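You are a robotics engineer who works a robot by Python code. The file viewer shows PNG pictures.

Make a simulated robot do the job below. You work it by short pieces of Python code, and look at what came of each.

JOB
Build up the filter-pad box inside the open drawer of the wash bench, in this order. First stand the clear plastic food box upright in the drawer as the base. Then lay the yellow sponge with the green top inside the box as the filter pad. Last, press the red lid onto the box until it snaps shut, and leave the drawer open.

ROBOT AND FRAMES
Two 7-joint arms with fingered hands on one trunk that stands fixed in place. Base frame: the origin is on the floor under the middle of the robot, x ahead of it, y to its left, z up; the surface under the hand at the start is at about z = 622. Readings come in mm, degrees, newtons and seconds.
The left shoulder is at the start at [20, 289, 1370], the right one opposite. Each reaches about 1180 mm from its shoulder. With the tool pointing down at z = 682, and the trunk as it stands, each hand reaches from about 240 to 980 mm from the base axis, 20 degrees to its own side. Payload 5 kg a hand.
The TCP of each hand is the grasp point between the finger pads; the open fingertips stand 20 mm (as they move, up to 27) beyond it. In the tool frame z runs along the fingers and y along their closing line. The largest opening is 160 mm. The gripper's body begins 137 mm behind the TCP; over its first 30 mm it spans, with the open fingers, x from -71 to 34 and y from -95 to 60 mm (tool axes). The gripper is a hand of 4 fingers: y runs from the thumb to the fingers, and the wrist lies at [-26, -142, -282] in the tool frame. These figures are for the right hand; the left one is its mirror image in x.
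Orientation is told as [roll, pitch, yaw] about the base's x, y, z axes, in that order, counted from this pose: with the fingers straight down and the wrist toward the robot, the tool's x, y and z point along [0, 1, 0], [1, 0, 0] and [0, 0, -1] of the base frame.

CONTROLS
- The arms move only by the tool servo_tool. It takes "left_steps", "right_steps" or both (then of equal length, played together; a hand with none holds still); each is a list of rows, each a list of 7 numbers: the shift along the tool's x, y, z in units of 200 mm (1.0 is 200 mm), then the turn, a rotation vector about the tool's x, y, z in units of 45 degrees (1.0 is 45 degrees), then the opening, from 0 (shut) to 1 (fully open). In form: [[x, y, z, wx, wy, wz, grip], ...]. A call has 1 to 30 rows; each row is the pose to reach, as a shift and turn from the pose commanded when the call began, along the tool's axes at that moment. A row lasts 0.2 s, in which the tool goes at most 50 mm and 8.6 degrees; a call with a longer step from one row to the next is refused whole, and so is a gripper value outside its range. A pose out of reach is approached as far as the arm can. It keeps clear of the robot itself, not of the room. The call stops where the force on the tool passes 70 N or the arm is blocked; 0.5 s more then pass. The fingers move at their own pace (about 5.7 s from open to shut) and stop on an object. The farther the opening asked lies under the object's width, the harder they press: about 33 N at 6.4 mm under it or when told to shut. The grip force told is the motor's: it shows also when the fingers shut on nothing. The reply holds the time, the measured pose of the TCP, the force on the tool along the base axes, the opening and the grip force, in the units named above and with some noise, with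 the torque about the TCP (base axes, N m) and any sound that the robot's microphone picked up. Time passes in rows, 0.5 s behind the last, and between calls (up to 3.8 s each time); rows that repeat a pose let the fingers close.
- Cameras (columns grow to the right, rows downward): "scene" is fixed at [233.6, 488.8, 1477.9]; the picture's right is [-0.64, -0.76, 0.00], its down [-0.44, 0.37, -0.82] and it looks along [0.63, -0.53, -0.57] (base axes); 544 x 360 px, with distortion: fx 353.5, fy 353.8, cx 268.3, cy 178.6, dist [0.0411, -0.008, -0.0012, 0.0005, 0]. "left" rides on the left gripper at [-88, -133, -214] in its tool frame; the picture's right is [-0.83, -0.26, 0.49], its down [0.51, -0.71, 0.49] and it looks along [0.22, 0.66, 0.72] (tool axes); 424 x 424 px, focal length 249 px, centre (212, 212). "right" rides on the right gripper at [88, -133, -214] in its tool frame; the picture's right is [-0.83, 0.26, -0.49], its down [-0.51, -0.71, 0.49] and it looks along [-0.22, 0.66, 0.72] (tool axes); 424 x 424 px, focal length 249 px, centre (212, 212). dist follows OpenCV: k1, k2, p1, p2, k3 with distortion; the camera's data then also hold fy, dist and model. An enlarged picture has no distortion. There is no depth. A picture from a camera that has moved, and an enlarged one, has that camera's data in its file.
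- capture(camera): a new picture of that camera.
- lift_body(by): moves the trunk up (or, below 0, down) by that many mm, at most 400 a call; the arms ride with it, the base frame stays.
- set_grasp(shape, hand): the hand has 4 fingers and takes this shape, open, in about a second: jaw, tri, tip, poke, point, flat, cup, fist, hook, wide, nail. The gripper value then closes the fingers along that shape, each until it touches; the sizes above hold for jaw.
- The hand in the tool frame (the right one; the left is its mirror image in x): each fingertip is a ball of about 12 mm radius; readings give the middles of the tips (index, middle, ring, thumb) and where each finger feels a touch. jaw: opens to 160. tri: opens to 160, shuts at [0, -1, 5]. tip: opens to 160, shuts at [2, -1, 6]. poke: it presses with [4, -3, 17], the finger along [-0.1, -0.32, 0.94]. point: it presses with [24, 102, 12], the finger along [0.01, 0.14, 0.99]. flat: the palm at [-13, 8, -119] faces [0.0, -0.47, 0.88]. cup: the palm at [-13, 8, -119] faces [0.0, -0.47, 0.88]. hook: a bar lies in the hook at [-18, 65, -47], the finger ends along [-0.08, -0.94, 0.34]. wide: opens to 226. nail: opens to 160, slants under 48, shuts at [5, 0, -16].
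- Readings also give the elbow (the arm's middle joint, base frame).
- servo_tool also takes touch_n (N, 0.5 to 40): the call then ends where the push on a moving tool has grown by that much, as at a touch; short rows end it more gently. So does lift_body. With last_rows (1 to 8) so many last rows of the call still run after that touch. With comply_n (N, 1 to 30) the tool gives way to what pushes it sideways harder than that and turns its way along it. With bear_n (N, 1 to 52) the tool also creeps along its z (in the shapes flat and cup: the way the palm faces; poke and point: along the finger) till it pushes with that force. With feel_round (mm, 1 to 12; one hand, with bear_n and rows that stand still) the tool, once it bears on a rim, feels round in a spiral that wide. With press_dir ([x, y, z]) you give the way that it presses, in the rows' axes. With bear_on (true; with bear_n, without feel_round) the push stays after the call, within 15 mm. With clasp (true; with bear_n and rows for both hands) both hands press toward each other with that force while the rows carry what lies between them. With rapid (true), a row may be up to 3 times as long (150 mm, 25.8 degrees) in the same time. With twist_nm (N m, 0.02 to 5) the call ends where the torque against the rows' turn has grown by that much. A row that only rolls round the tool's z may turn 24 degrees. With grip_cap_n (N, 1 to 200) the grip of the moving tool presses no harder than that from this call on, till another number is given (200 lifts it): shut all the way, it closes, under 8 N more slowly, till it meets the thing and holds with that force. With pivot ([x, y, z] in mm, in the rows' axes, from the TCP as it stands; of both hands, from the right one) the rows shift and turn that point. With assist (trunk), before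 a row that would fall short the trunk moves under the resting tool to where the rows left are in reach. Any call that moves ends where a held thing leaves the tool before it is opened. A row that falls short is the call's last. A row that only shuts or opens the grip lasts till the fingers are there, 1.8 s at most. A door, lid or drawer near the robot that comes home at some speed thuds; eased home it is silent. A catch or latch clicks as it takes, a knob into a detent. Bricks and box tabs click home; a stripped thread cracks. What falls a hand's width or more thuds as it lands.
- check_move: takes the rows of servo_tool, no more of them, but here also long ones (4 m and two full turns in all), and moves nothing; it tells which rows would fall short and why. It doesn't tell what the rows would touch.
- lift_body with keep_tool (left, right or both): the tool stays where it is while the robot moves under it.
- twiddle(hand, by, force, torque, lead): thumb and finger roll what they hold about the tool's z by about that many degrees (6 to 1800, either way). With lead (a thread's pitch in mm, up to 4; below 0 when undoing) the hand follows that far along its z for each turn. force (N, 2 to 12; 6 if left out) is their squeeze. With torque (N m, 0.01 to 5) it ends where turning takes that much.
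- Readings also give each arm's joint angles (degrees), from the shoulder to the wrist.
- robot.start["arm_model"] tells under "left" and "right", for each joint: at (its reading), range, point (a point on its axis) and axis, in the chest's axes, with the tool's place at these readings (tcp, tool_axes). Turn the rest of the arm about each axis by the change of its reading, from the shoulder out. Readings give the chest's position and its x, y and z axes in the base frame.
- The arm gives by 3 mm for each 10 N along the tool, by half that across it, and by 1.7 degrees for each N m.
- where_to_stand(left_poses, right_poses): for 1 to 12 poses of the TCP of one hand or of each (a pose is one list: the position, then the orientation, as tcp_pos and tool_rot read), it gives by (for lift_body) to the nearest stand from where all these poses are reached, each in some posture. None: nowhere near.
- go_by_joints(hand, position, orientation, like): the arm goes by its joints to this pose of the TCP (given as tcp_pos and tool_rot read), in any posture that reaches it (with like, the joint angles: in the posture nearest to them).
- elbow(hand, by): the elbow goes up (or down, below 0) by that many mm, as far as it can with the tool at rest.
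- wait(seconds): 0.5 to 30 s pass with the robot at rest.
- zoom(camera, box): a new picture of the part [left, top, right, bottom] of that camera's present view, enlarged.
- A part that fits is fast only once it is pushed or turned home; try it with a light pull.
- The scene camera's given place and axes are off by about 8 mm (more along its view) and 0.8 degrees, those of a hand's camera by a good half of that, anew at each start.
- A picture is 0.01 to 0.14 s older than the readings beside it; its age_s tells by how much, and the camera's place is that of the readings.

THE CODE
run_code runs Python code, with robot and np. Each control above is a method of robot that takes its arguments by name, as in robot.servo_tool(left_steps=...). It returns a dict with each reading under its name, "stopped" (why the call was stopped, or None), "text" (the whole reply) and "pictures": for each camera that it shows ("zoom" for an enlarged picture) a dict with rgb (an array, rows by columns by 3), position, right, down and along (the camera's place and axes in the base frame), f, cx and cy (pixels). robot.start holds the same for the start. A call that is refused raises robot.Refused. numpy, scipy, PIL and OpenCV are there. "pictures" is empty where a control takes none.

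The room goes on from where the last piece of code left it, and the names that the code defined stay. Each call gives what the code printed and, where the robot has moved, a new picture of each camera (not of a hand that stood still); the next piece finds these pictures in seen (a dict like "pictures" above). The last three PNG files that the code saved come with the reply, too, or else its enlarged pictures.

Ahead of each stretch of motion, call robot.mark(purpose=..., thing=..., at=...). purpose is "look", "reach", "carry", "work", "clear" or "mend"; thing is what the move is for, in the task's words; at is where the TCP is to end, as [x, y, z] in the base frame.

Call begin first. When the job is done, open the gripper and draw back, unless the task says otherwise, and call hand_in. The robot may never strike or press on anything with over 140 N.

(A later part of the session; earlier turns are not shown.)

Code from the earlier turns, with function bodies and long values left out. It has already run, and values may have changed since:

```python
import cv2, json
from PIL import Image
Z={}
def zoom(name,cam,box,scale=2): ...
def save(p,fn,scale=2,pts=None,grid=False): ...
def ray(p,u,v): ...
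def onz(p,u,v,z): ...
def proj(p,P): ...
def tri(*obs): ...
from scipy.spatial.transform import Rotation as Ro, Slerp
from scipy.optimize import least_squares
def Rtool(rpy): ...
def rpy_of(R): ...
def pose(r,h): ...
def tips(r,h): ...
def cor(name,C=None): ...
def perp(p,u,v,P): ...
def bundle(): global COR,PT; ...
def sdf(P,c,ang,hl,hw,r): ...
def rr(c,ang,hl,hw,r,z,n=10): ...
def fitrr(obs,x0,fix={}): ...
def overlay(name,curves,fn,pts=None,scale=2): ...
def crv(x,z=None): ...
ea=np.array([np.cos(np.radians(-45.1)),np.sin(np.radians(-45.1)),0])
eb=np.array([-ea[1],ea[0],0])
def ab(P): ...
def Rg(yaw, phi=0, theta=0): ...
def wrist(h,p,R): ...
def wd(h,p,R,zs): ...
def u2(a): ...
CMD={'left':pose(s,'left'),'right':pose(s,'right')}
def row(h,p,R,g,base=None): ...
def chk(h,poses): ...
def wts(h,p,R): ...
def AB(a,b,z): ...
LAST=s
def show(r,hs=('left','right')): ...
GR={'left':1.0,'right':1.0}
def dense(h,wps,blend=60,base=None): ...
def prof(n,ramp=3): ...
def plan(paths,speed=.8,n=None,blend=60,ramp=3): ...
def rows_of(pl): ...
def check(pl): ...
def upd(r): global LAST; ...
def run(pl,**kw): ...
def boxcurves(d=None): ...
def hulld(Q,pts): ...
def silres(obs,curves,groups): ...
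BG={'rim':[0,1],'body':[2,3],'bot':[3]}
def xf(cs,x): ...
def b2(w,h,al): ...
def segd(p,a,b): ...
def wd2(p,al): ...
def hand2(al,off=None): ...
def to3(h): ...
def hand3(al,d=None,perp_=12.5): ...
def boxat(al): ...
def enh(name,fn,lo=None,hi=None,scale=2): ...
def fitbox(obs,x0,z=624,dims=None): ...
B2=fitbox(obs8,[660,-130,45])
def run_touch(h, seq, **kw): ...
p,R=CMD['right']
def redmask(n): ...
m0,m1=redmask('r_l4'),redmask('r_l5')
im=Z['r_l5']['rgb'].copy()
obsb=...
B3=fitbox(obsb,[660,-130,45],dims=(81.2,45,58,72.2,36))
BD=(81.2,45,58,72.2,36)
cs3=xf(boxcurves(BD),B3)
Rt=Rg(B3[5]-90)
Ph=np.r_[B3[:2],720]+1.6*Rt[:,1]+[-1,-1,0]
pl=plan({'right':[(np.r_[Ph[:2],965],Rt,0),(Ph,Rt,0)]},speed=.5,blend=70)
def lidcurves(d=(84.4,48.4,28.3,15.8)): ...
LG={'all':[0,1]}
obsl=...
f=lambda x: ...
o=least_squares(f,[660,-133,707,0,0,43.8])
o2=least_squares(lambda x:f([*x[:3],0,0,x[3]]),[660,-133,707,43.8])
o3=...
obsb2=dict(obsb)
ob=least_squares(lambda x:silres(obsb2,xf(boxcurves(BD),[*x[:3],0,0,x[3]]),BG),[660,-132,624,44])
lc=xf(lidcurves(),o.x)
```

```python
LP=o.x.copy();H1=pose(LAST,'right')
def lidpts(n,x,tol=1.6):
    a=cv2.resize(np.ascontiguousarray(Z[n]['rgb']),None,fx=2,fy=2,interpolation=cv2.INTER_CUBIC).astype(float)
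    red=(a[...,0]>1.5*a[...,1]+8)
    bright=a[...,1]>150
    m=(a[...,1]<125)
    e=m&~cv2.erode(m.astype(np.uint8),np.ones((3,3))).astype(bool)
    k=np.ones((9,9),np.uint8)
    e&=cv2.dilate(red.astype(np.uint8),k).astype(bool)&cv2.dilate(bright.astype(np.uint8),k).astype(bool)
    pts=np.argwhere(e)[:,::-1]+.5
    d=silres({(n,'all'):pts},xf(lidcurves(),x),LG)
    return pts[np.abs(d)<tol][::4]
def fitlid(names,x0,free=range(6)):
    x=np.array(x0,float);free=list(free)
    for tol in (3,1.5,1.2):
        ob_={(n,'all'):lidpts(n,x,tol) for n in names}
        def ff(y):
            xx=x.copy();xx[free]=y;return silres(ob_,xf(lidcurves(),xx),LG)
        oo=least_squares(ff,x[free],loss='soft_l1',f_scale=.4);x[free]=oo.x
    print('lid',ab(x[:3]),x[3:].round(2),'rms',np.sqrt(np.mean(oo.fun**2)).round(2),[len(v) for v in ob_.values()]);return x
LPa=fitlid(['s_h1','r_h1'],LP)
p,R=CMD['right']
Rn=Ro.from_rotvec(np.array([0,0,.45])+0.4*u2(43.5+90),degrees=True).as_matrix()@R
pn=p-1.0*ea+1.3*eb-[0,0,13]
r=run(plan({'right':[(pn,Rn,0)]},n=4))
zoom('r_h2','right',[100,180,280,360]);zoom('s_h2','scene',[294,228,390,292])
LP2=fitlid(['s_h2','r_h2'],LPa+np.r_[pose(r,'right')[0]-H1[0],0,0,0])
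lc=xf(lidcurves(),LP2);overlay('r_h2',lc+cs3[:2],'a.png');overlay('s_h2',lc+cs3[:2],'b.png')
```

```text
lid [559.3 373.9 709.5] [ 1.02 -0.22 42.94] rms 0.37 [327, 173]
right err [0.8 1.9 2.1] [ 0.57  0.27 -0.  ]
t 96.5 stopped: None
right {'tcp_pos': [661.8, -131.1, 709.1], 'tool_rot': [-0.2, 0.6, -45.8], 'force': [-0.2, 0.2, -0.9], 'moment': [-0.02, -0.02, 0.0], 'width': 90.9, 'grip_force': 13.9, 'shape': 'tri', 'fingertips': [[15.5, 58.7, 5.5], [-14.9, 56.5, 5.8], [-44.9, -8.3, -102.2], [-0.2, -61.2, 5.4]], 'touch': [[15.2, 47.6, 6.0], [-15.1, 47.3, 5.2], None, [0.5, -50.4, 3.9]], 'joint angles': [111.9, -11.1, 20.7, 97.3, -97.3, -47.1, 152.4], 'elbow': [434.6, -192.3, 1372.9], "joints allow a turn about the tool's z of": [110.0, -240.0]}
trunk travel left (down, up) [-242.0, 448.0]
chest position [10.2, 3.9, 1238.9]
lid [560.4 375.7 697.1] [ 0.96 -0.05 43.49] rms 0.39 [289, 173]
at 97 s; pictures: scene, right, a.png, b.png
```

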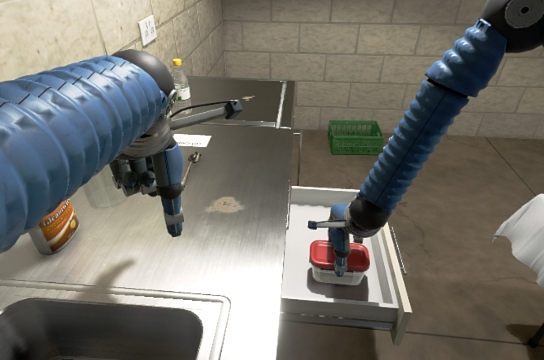

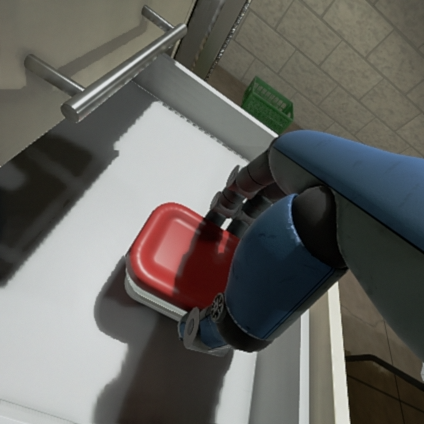

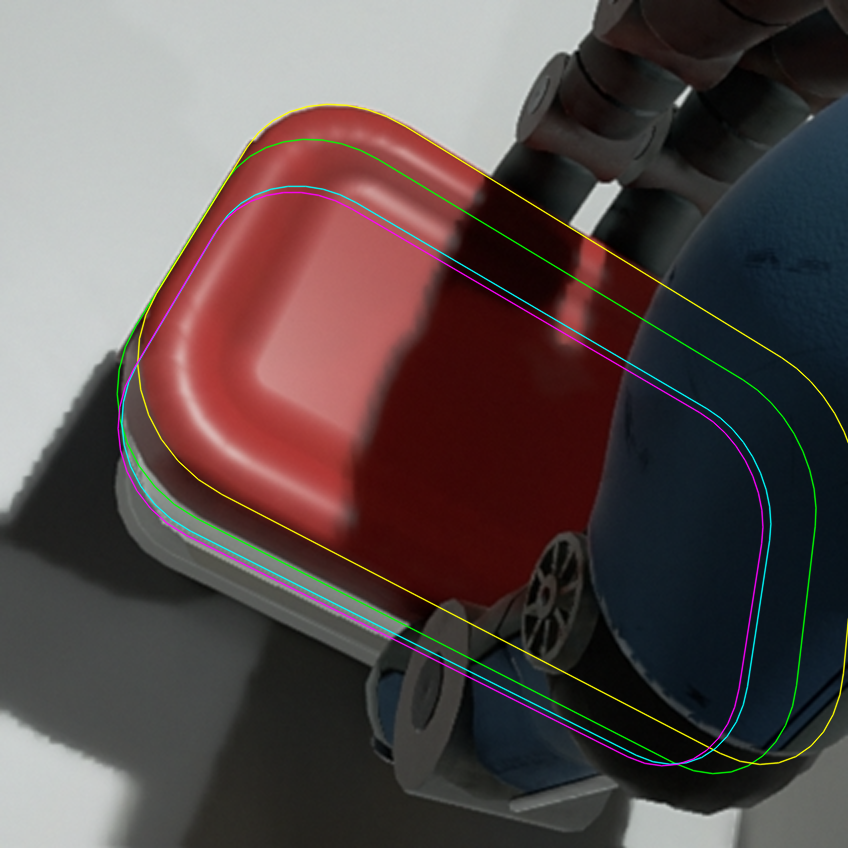

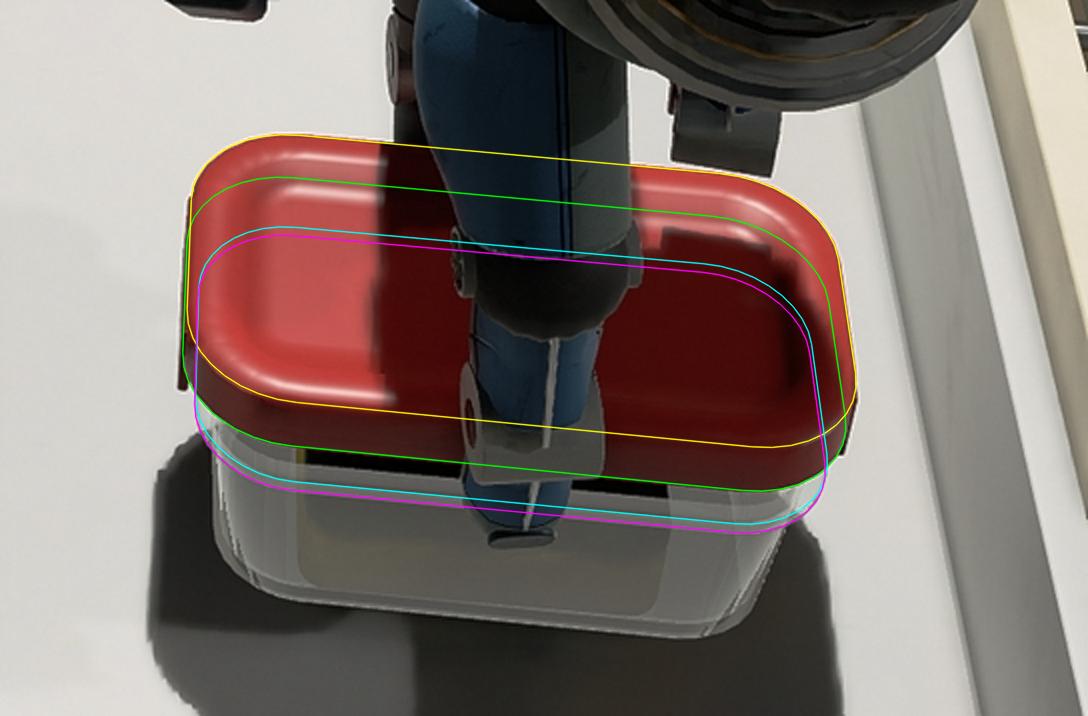

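```python
p,R=CMD['right'];H2=pose(LAST,'right');pn=p-0.8*ea-0.8*eb
r=run_touch('right',[(np.r_[pn[:2],z],R,0) for z in np.arange(705,675,-2.)],touch_n=4)
print(r['text'][-400:])
zoom('r_h3','right',[100,180,280,360]);zoom('s_h3','scene',[294,228,390,292])
LP3=fitlid(['s_h3','r_h3'],LP2+np.r_[pose(r,'right')[0]-H2[0],0,0,0])
lc=xf(lidcurves(),LP3);overlay('r_h3',cs3[3:],'a.png');overlay('s_h3',cs3[3:],'b.png')
```

```text
right err [ 1.8  1.9 17. ] [ 0.64  0.34 -0.  ]
t 99.1 stopped: stopped in row 10 (right hand): the force on the tool changed by as much as was asked; the commanded pose now lies on the row's line, as far along as the tool got
right {'tcp_pos': [661.7, -131.1, 694.0], 'tool_rot': [-0.2, 0.7, -45.8], 'force': [-0.3, -1.0, 0.2], 'moment': [0.05, 0.03, -0.01], 'width': 90.7, 'grip_force': 14.0, 'shape': 'tri', 'fingertips': [[16.6, 57.0, 5.1], [-16.3, 57.2, 6.0], [-45.1, -6.7, -103.4], [-0.1, -60.8, 4.4]], 'touch': [[15.2, 48.1, 6.7], [-15.0, 46.9, 6.0], None, [-0.8, -49.9, 4.2]], 'joint angles': [109.0, -8.4, 23.1, 96.2, -100.5, -50.4, 152.4], 'elbow': [444.2, -209.8, 1354.5], "joints allow a turn about the tool's z of": [110.0, -250.0]}
trunk travel left (down, up) [-242.0, 448.0]
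chest position [10.3, 3.9, 1239.4]
stopped in row 10 (right hand) the force on the tool changed by as much as was asked; the commanded pose now lies on the row's line, as far along as the tool got
9.8, 1354.5]
right joints allow a turn about the tool's z of: [110.0, -250.0]
trunk travel left (down, up): [-242.0, 448.0]
chest position: [10.3, 3.9, 1239.4]
chest axes: [[1.0, 0.0, -0.0083], [0.0, 1.0, -0.0025], [0.0083, 0.0025, 1.0]]
stopped in row 10 (right hand): the force on the tool changed by as much as was asked; the commanded pose now lies on the row's line, as far along as the tool got
lid [558.  376.4 684.3] [ 1.05  0.27 44.01] rms 0.41 [272, 177]
at 99 s; pictures: scene, right, a.png, b.png
```

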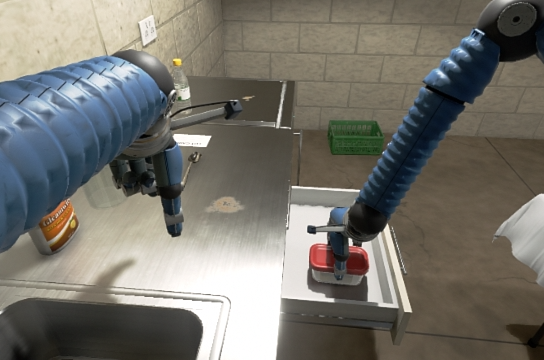

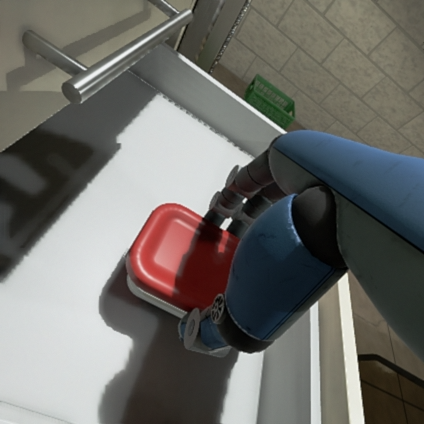

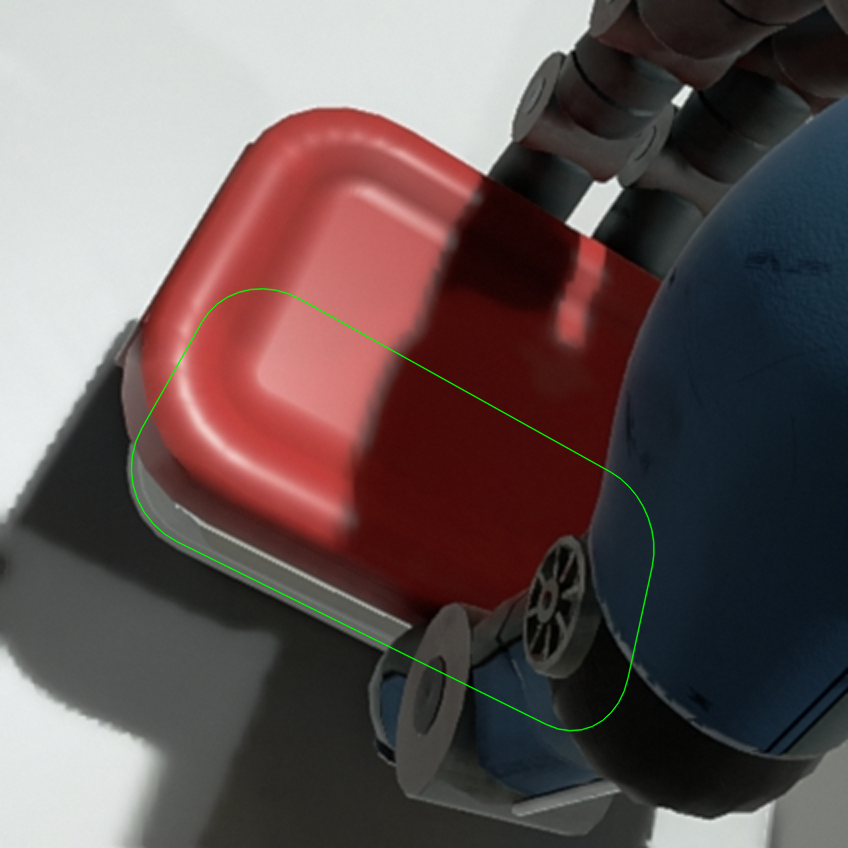

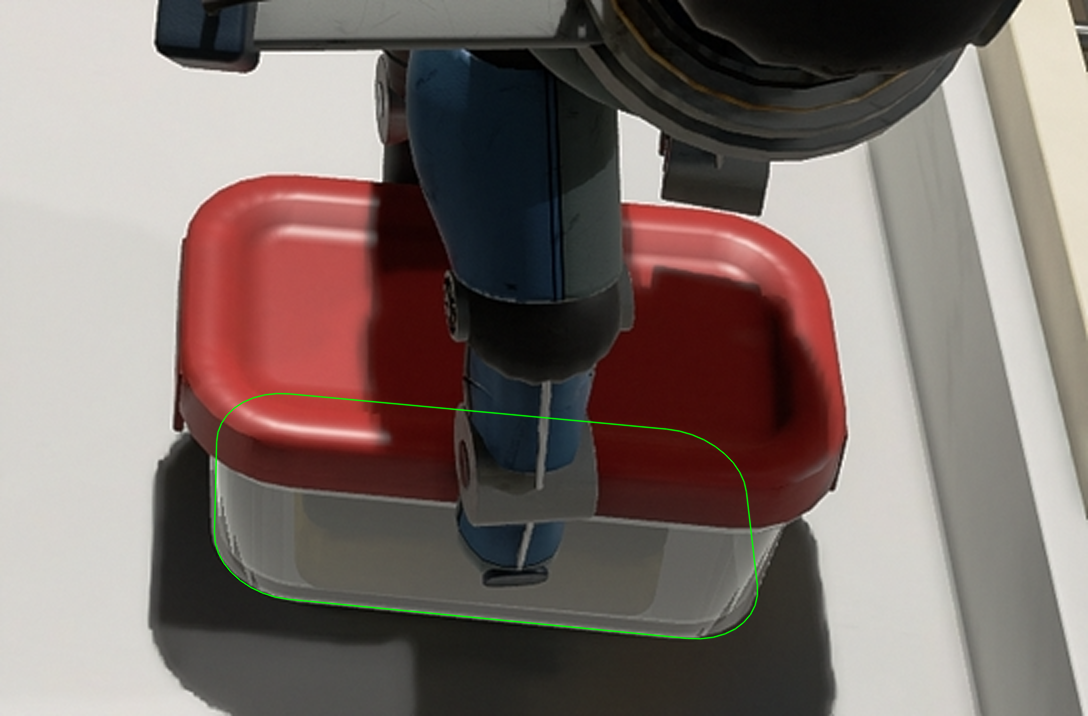

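```python
def gam(name,fn,g=.6,scale=2):
    im=cv2.resize(np.ascontiguousarray(Z[name]['rgb']),None,fx=scale,fy=scale,interpolation=cv2.INTER_CUBIC)/255.
    Image.fromarray((im**g*255).astype(np.uint8)).save(fn)
zoom('s_e1','scene',[303,252,345,280]);gam('s_e1','a.png')
zoom('s_e2','scene',[338,257,380,285]);gam('s_e2','b.png')
zoom('r_e1','right',[115,240,195,320]);gam('r_e1','c.png')
```

```text
at 99 s; pictures: a.png, b.png, c.png
```

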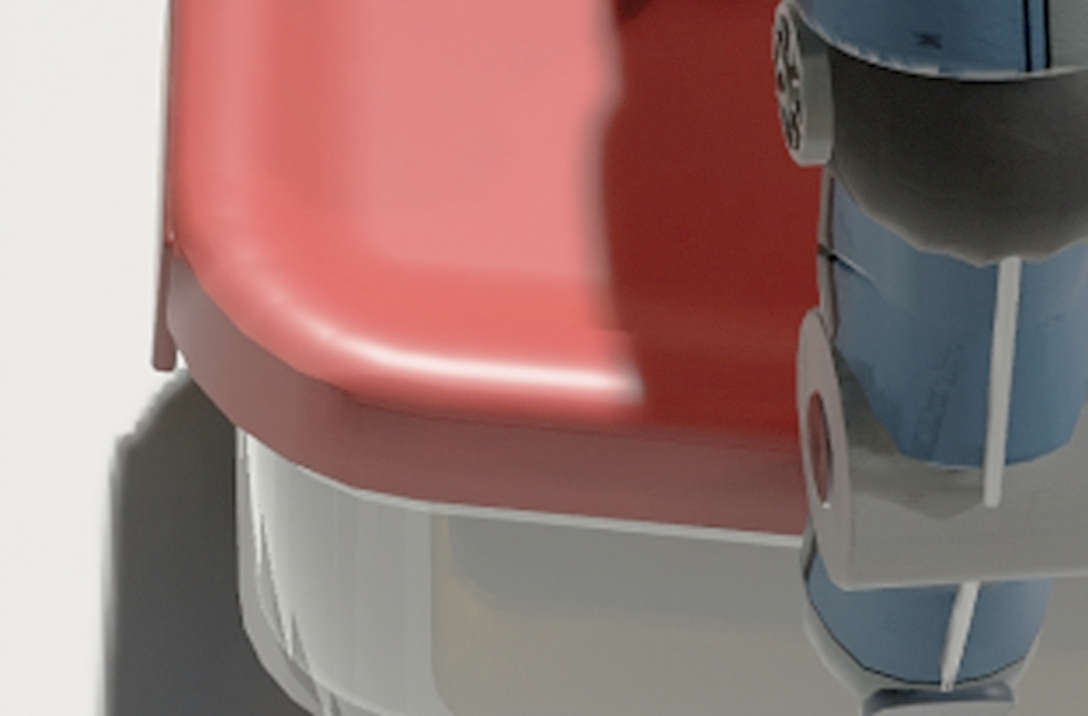

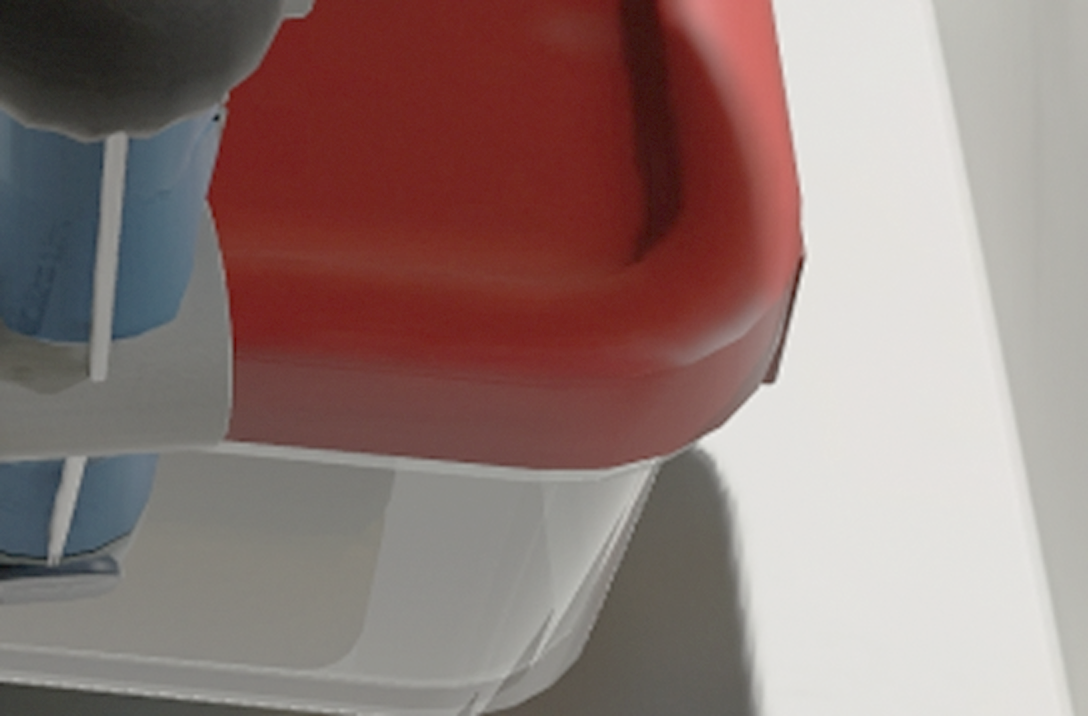

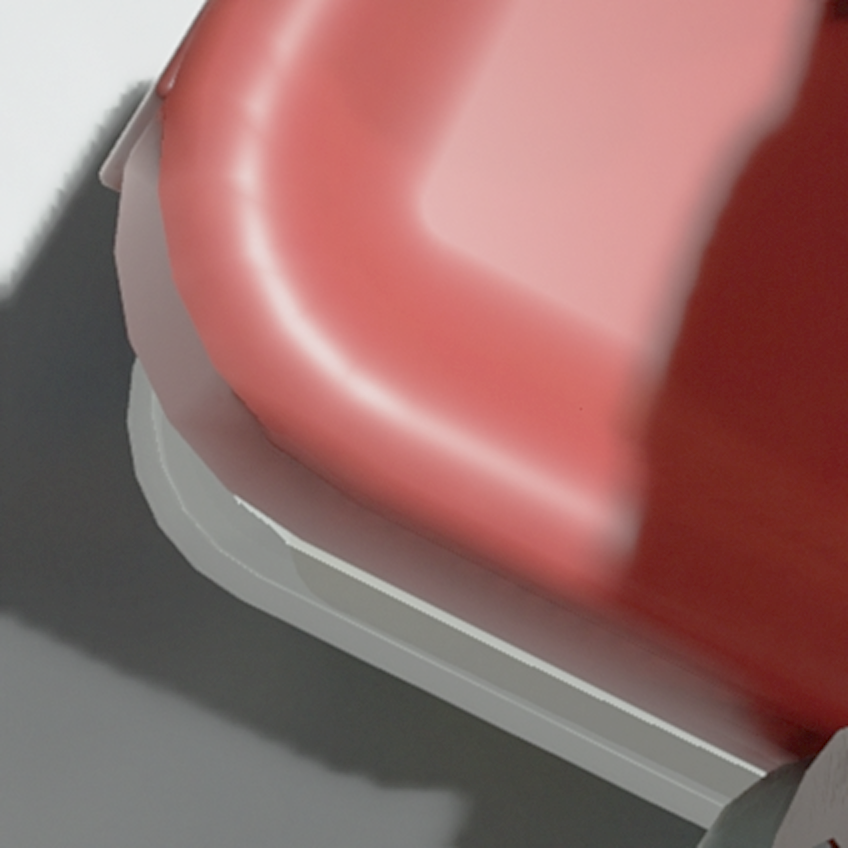

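```python
p,R=CMD['right'];pn=p-3.0*ea-1.0*eb
r=run_touch('right',[(p+[0,0,1.0]-1*ea,R,0),(pn+[0,0,1.5],R,0),(pn+[0,0,1.0],R,0)]+[(np.r_[pn[:2],z],R,0) for z in np.arange(693.5,675,-1.5)],touch_n=4)
print(r['text'][-300:])
def edges(k):
    zoom('s_e'+k,'scene',[300,236,378,288]);gam('s_e'+k,'a.png')
    zoom('r_e'+k,'right',[105,220,215,330]);gam('r_e'+k,'c.png')
edges('3')
```

```text
right err [ 3.2  1.8 10.3] [ 0.57  0.13 -0.  ]
t 102.2 stopped: stopped in row 13 (right hand): the force on the tool changed by as much as was asked; the commanded pose now lies on the row's line, as far along as the tool got
right {'tcp_pos': [660.3, -129.8, 685.8], 'tool_rot': [-0.1, 0.5, -45.8], 'force': [0.3, 0.5, 1.1], 'moment': [-0.01, -0.09, 0.02], 'width': 91.0, 'grip_force': 14.4, 'shape': 'tri', 'fingertips': [[16.1, 56.8, 7.3], [-16.3, 57.2, 6.0], [-45.1, -6.7, -103.4], [0.0, -61.7, 5.0]], 'touch': [[16.5, 47.3, 6.2], [-15.0, 46.7, 5.9], None, [0.4, -49.1, 4.0]], 'joint angles': [108.3, -9.1, 22.6, 95.9, -101.0, -50.1, 153.5], 'elbow': [446.5, -206.6, 1344.6], "joints allow a turn about the tool's z of": [100.0, -250.0]}
trunk travel left (down, up) [-242.0, 448.0]
chest position [10.3, 3.9, 1239.4]
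stopped in row 13 (right hand) the force on the tool changed by as much as was asked; the commanded pose now lies on the row's line, as far along as the tool got
n, up): [-242.0, 448.0]
chest position: [10.3, 3.9, 1239.4]
chest axes: [[1.0, 0.0, -0.0083], [0.0, 1.0, -0.0025], [0.0083, 0.0025, 1.0]]
stopped in row 13 (right hand): the force on the tool changed by as much as was asked; the commanded pose now lies on the row's line, as far along as the tool got
at 102 s; pictures: scene, right, a.png, c.png
```

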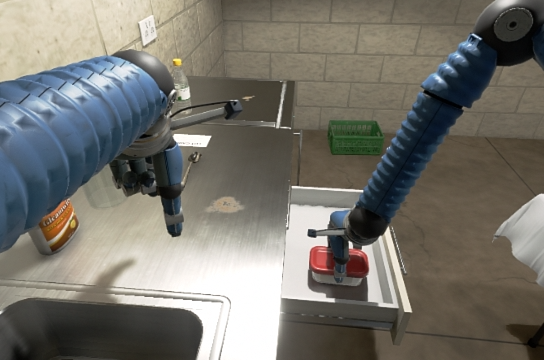

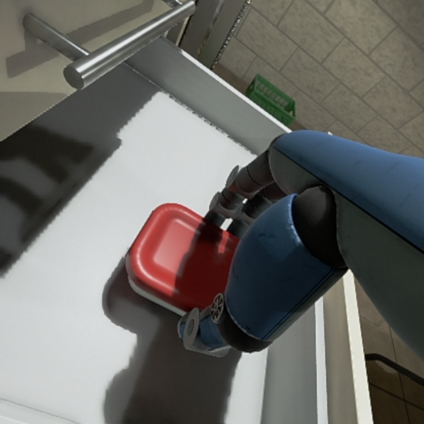

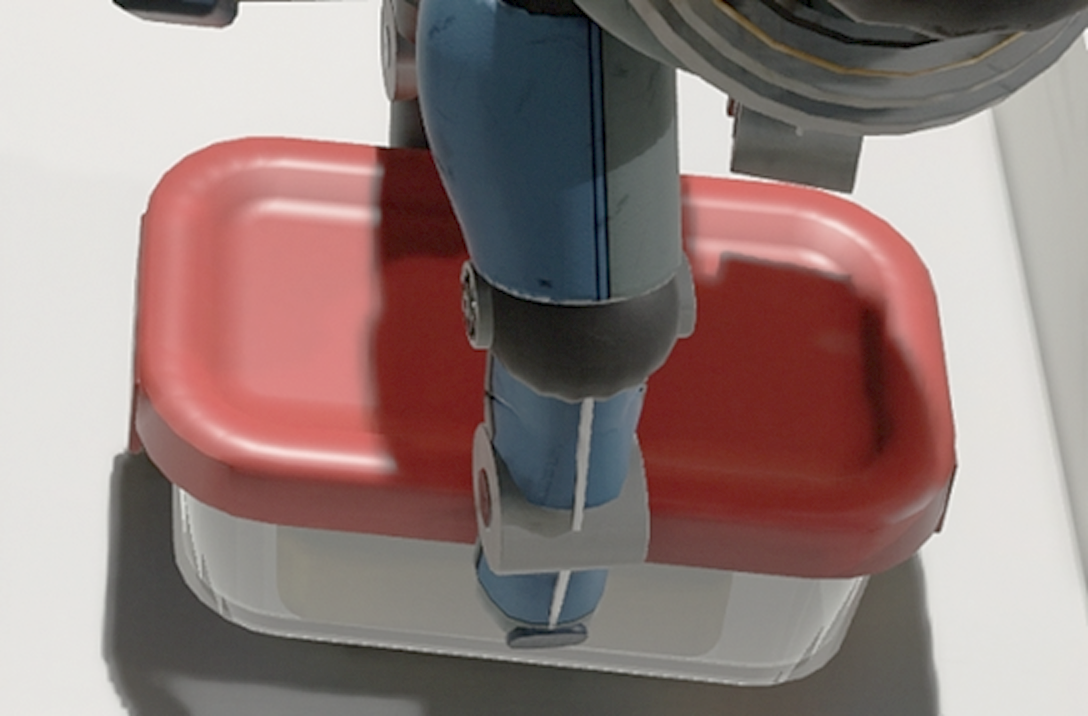

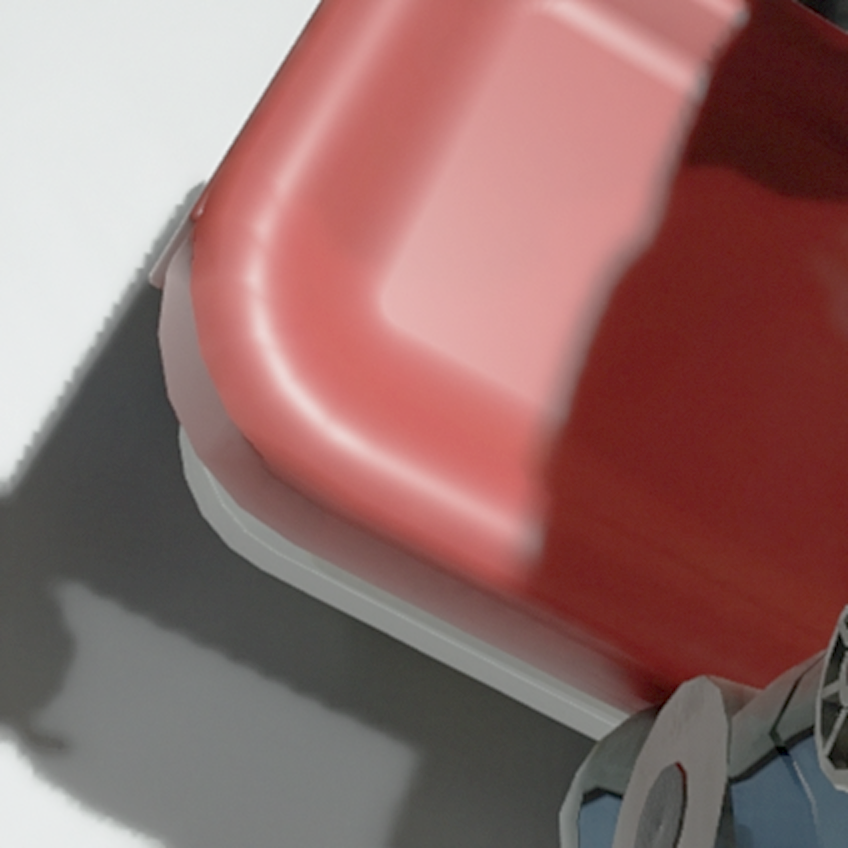

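```python
p,R=CMD['right'];g=110/160
robot.mark(purpose='reach',thing='top of the red lid',at=[660,-131,708])
r=run({'right':[(p,R,g)]})
pu=np.r_[p[:2],720];Rp=Rg(-45.8)
r=run(plan({'right':[(pu,Rp,g)]},n=4))
zoom('s_p0','scene',[294,228,390,292]);zoom('r_p0','right',[100,180,280,360])
LPr=fitlid(['s_p0','r_p0'],[659,-130,675,0,0,44]);LPr1=fitlid(['s_p0'],LPr,free=[0,1,5])
gp=14/160
r=run({'right':[(pu,Rp,gp),(pu,Rp,gp-.001)]})
gam('s_p0','a.png');gam('r_p0','b.png')
```

```text
right err [1.6 1.  0.5] [ 0.57  0.27 -0.  ]
t 103.6 stopped: None
right {'tcp_pos': [658.7, -130.6, 686.3], 'tool_rot': [-0.2, 0.6, -45.8], 'force': [1.0, -0.2, 0.6], 'mean force': [0.27, 0.24, 0.3], 'moment': [-0.05, 0.0, 0.02], 'width': 109.7, 'grip_force': 0.0, 'shape': 'tri', 'fingertips': [[14.8, 67.2, 7.0], [-15.6, 67.2, 6.6], [-45.4, -10.7, -87.2], [-0.2, -68.5, 5.1]], 'joint angles': [108.2, -9.1, 22.6, 96.0, -100.9, -50.1, 153.4], 'elbow': [447.4, -207.4, 1345.9], "joints allow a turn about the tool's z of": [100.0, -250.0]}
trunk travel left (down, up) [-242.0, 448.0]
chest position [10.2, 3.8, 1239.4]
right err [ 1.4  3.6 -1.1] [0.14 0.14 0.1 ]
t 104.8 stopped: None
right {'tcp_pos': [658.5, -128.0, 718.9], 'tool_rot': [0.0, 0.2, -45.7], 'force': [0.4, -0.1, 0.8], 'moment': [-0.03, -0.03, -0.04], 'width': 109.8, 'grip_force': 0.1, 'shape': 'tri', 'fingertips': [[14.8, 67.2, 7.0], [-15.6, 67.2, 6.6], [-45.4, -10.3, -86.3], [-0.2, -68.5, 5.1]], 'joint angles': [112.3, -8.6, 23.6, 98.7, -99.0, -50.2, 152.3], 'elbow': [439.2, -207.5, 1377.4], "joints allow a turn about the tool's z of": [110.0, -240.0]}
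trunk travel left (down, up) [-242.0, 448.0]
chest position [10.0, 3.9, 1239.4]
lid [558.5 374.4 672.9] [ 0.53  0.69 42.83] rms 0.39 [256, 226]
lid [558.3 374.3 672.9] [ 0.53  0.69 42.69] rms 0.4 [256]
right err [ 1.6  3.6 -1.1] [0.22 0.35 0.  ]
t 107.7 stopped: None
right {'tcp_pos': [658.7, -128.0, 718.9], 'tool_rot': [-0.1, 0.4, -45.8], 'force': [-0.4, -0.1, -0.4], 'mean force': [0.06, -0.06, 0.15], 'moment': [0.01, 0.02, 0.0], 'width': 11.9, 'grip_force': 0.0, 'shape': 'tri', 'fingertips': [[15.2, 18.5, 6.5], [-15.3, 17.9, 5.6], [-45.4, -10.3, -86.3], [-0.1, -18.2, 4.0]], 'joint angles': [112.3, -8.6, 23.6, 98.7, -98.9, -50.3, 152.2], 'elbow': [439.2, -207.5, 1377.4], "joints allow a turn about the tool's z of": [110.0, -240.0]}
trunk travel left (down, up) [-242.0, 448.0]
chest position [10.2, 3.8, 1239.4]
at 108 s; pictures: scene, right, a.png, b.png
```

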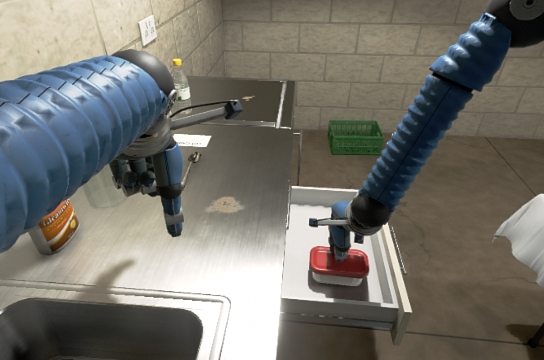

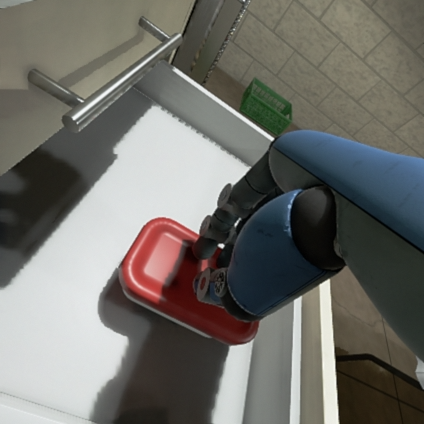

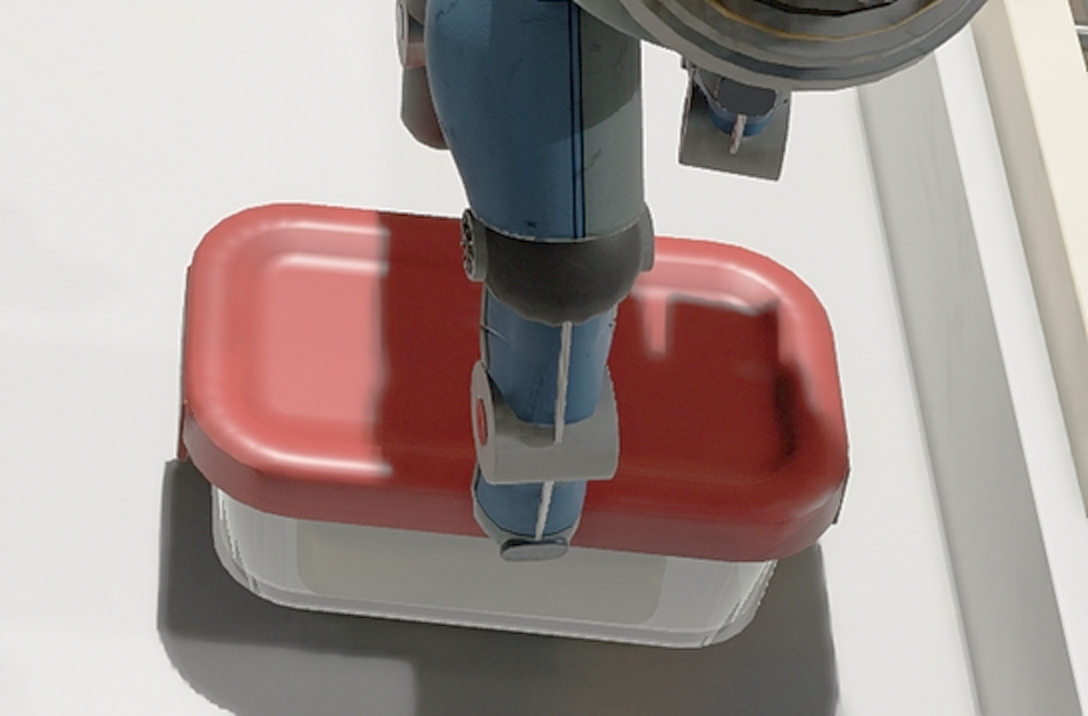

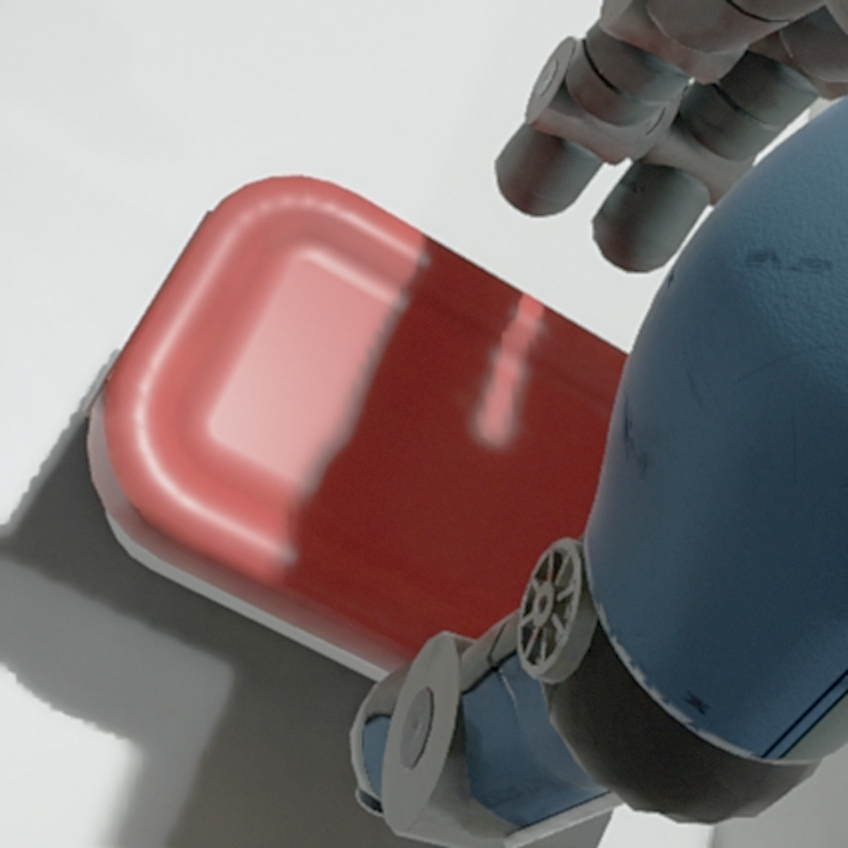

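```python
robot.mark(purpose='work',thing='red lid, pressed until it snaps shut',at=[659,-129,703])
zoom('s_p1','scene',[294,228,390,292])
p,R=CMD['right']
r=run_touch('right',[(np.r_[p[:2],z],R,GR['right']) for z in np.arange(717,699,-2.)],touch_n=3)
if r['stopped']:
    p,R=CMD['right']
    r=run({'right':[(p,R,GR['right'])]*10},bear_n=40)
    print(r['text'][-500:])
zoom('s_p2','scene',[294,228,390,292]);zoom('r_p2','right',[100,180,280,360])
gam('s_p2','a.png');gam('r_p2','b.png')
LPp=fitlid(['s_p2','r_p2'],LPr);fitlid(['s_p2'],LPr,free=[2,4]);
```

```text
right err [2.4 1.9 6.9] [ 0.36  0.35 -0.  ]
t 109.7 stopped: stopped in row 7 (right hand): the force on the tool changed by as much as was asked; the commanded pose now lies on the row's line, as far along as the tool got
right {'tcp_pos': [659.5, -129.7, 707.9], 'tool_rot': [0.0, 0.5, -45.8], 'force': [1.0, 0.3, 2.1], 'moment': [0.05, 0.05, 0.02], 'width': 13.4, 'grip_force': 0.1, 'shape': 'tri', 'fingertips': [[15.5, 19.1, 6.9], [-16.4, 18.5, 6.3], [-45.4, -10.3, -86.3], [-0.4, -20.7, 5.6]], 'touch': [None, None, None, [6.8, -26.4, 20.7]], 'joint angles': [111.1, -8.9, 23.0, 97.8, -99.5, -49.7, 152.7], 'elbow': [441.8, -205.7, 1368.2], "joints allow a turn about the tool's z of": [110.0, -240.0]}
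trunk travel left (down, up) [-242.0, 448.0]
chest position [10.0, 3.9, 1239.4]
stopped in row 7 (right hand) the force on the tool changed by as much as was asked; the commanded pose now lies on the row's line, as far along as the tool got
right err [ 4.8  3.1 -2.5] [ 0.99  0.27 -0.1 ]
t 112.3 stopped: None
right {'tcp_pos': [661.9, -128.5, 705.4], 'tool_rot': [0.5, 0.9, -45.9], 'force': [-5.3, 1.7, 39.5], 'mean force': [-4.35, 0.82, 32.84], 'moment': [0.48, 0.17, 0.0], 'width': 14.3, 'grip_force': 5.6, 'shape': 'tri', 'fingertips': [[15.7, 15.8, 6.3], [-16.2, 15.9, 5.5], [-45.5, -9.7, -98.5], [-2.5, -22.4, 4.8]], 'touch': [[7.7, 18.2, 19.8], None, None, [3.9, -27.7, 21.3]], 'joint angles': [110.6, -8.6, 22.6, 97.1, -99.8, -48.8, 152.6], 'elbow': [443.2, -207.9, 1364.2], "joints allow a turn about the tool's z of": [110.0, -240.0]}
trunk travel left (down, up) [-242.0, 448.0]
chest position [7.1, 4.0, 1239.6]
heard snap
ht_fingertips: [[15.7, 15.8, 6.3], [-16.2, 15.9, 5.5], [-45.5, -9.7, -98.5], [-2.5, -22.4, 4.8]]
right_touch: [[7.7, 18.2, 19.8], -, -, [3.9, -27.7, 21.3]]
right_joint angles: [110.6, -8.6, 22.6, 97.1, -99.8, -48.8, 152.6]
right_elbow: [443.2, -207.9, 1364.2]
right joints allow a turn about the tool's z of: [110.0, -240.0]
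trunk travel left (down, up): [-242.0, 448.0]
chest position: [7.1, 4.0, 1239.6]
chest axes: [[1.0, 0.0001, -0.0053], [-0.0001, 1.0, -0.003], [0.0053, 0.003, 1.0]]
heard: snap
lid [558.4 374.8 671.8] [ 0.47  0.49 43.68] rms 0.39 [243, 170]
lid [558.5 374.4 671.8] [ 0.53  0.85 42.83] rms 0.51 [246]
at 112 s; pictures: scene, right, a.png, b.png
```

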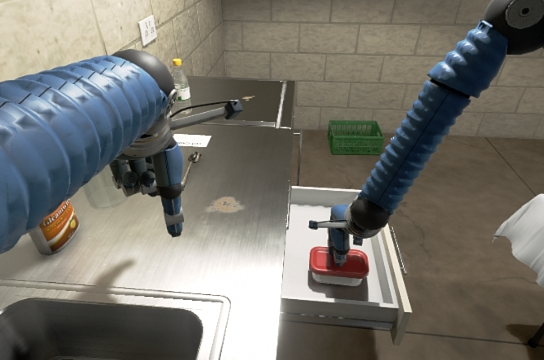

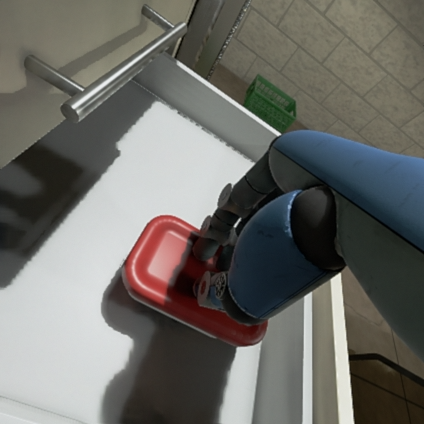

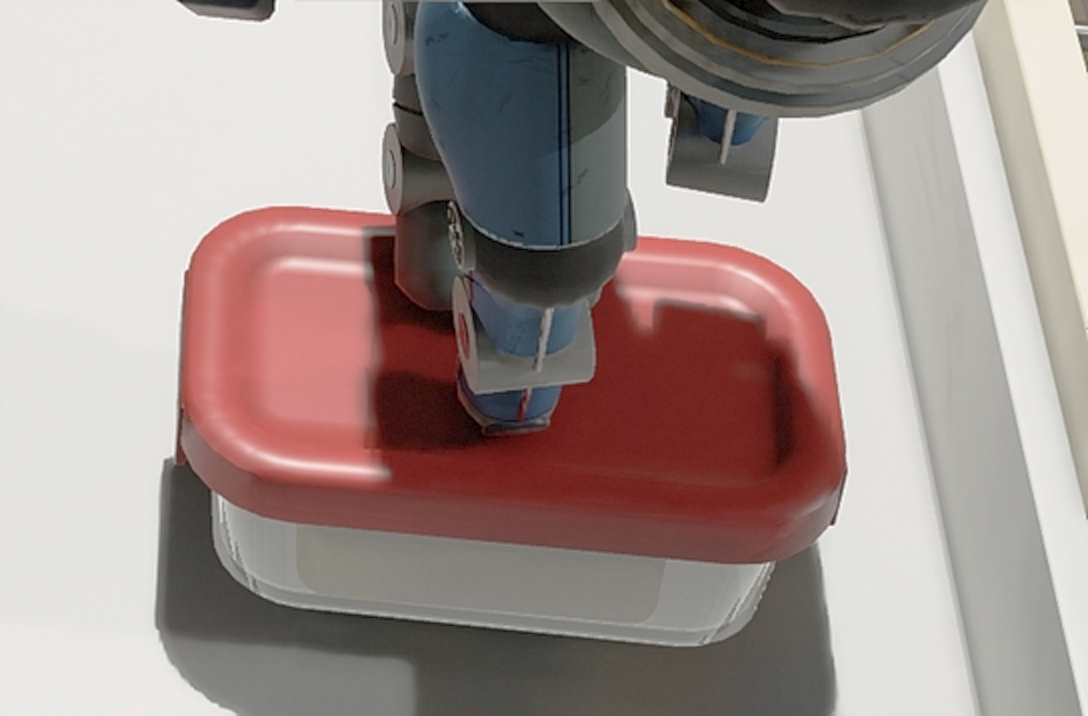

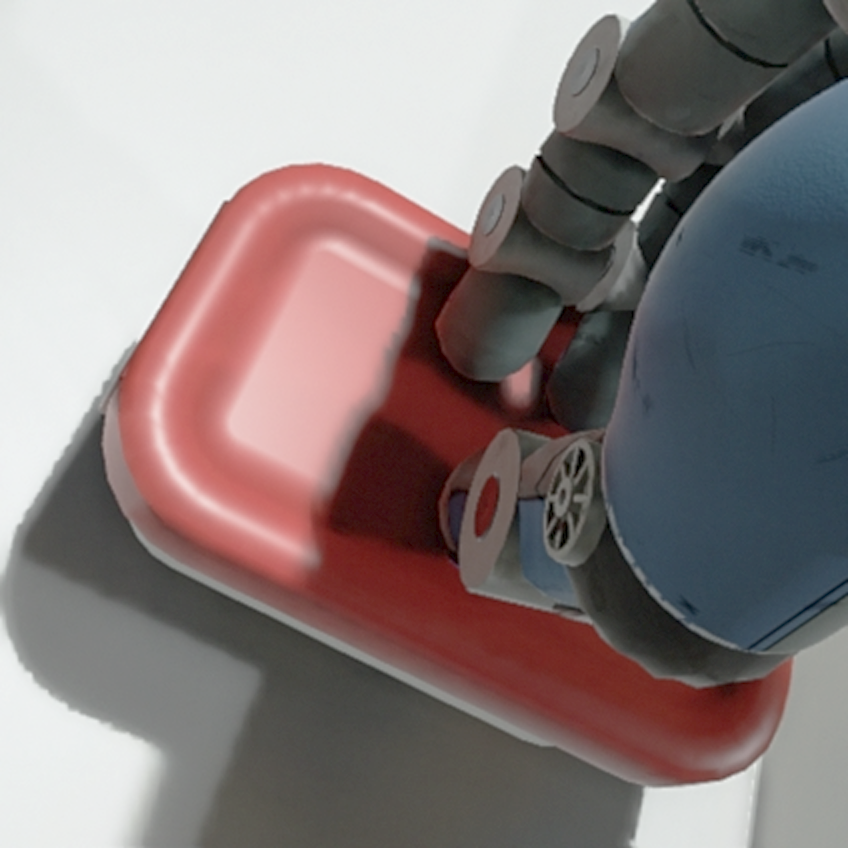

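```python
def shift(n1,n2,box):
    a=cv2.cvtColor(Z[n1]['rgb'],cv2.COLOR_RGB2GRAY).astype(np.float32);b=cv2.cvtColor(Z[n2]['rgb'],cv2.COLOR_RGB2GRAY).astype(np.float32)
    x0,y0,x1,y1=[v//2 for v in box];W=np.eye(2,3,dtype=np.float32)
    _,W=cv2.findTransformECC(a[y0:y1,x0:x1].copy(),b[y0:y1,x0:x1].copy(),W,cv2.MOTION_TRANSLATION,(3,200,1e-6),None,3)
    return (W[:,2]*0.52).round(2)
RG={'far +b corner':[170,190,340,300],'far -b corner':[720,225,860,320],'near +b skirt':[215,470,340,530],'near -b skirt':[640,535,760,575],'base +b':[200,540,340,630],'base -b':[640,600,790,660]}
for k,bx in RG.items(): print(k,shift('s_p1','s_p2',bx))
zoom('s_t1','scene',[300,250,330,270]);gam('s_t1','a.png')
zoom('s_t2','scene',[352,260,382,280]);gam('s_t2','b.png')
ims=[]
for n in ['s_h2','s_p1','s_p2']:
    a=(Z[n]['rgb']/255.)**.6*255;dy=-35 if n=='s_h2' else 0
    ims.append(np.vstack([cv2.resize(a[185+dy:245+dy,70:130],None,fx=6,fy=6,interpolation=cv2.INTER_CUBIC),cv2.resize(a[215+dy:275+dy,385:445],None,fx=6,fy=6,interpolation=cv2.INTER_CUBIC)]))
Image.fromarray(np.clip(np.hstack(ims),0,255).astype(np.uint8)).save('c.png')
```

```text
far +b corner [-0.58  0.82]
far -b corner [-0.7   0.21]
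near +b skirt [-0.04  1.33]
near -b skirt [-0.61  0.56]
base +b [-0.07 -0.16]
base -b [-0.15 -0.29]
at 112 s; pictures: a.png, b.png, c.png
```

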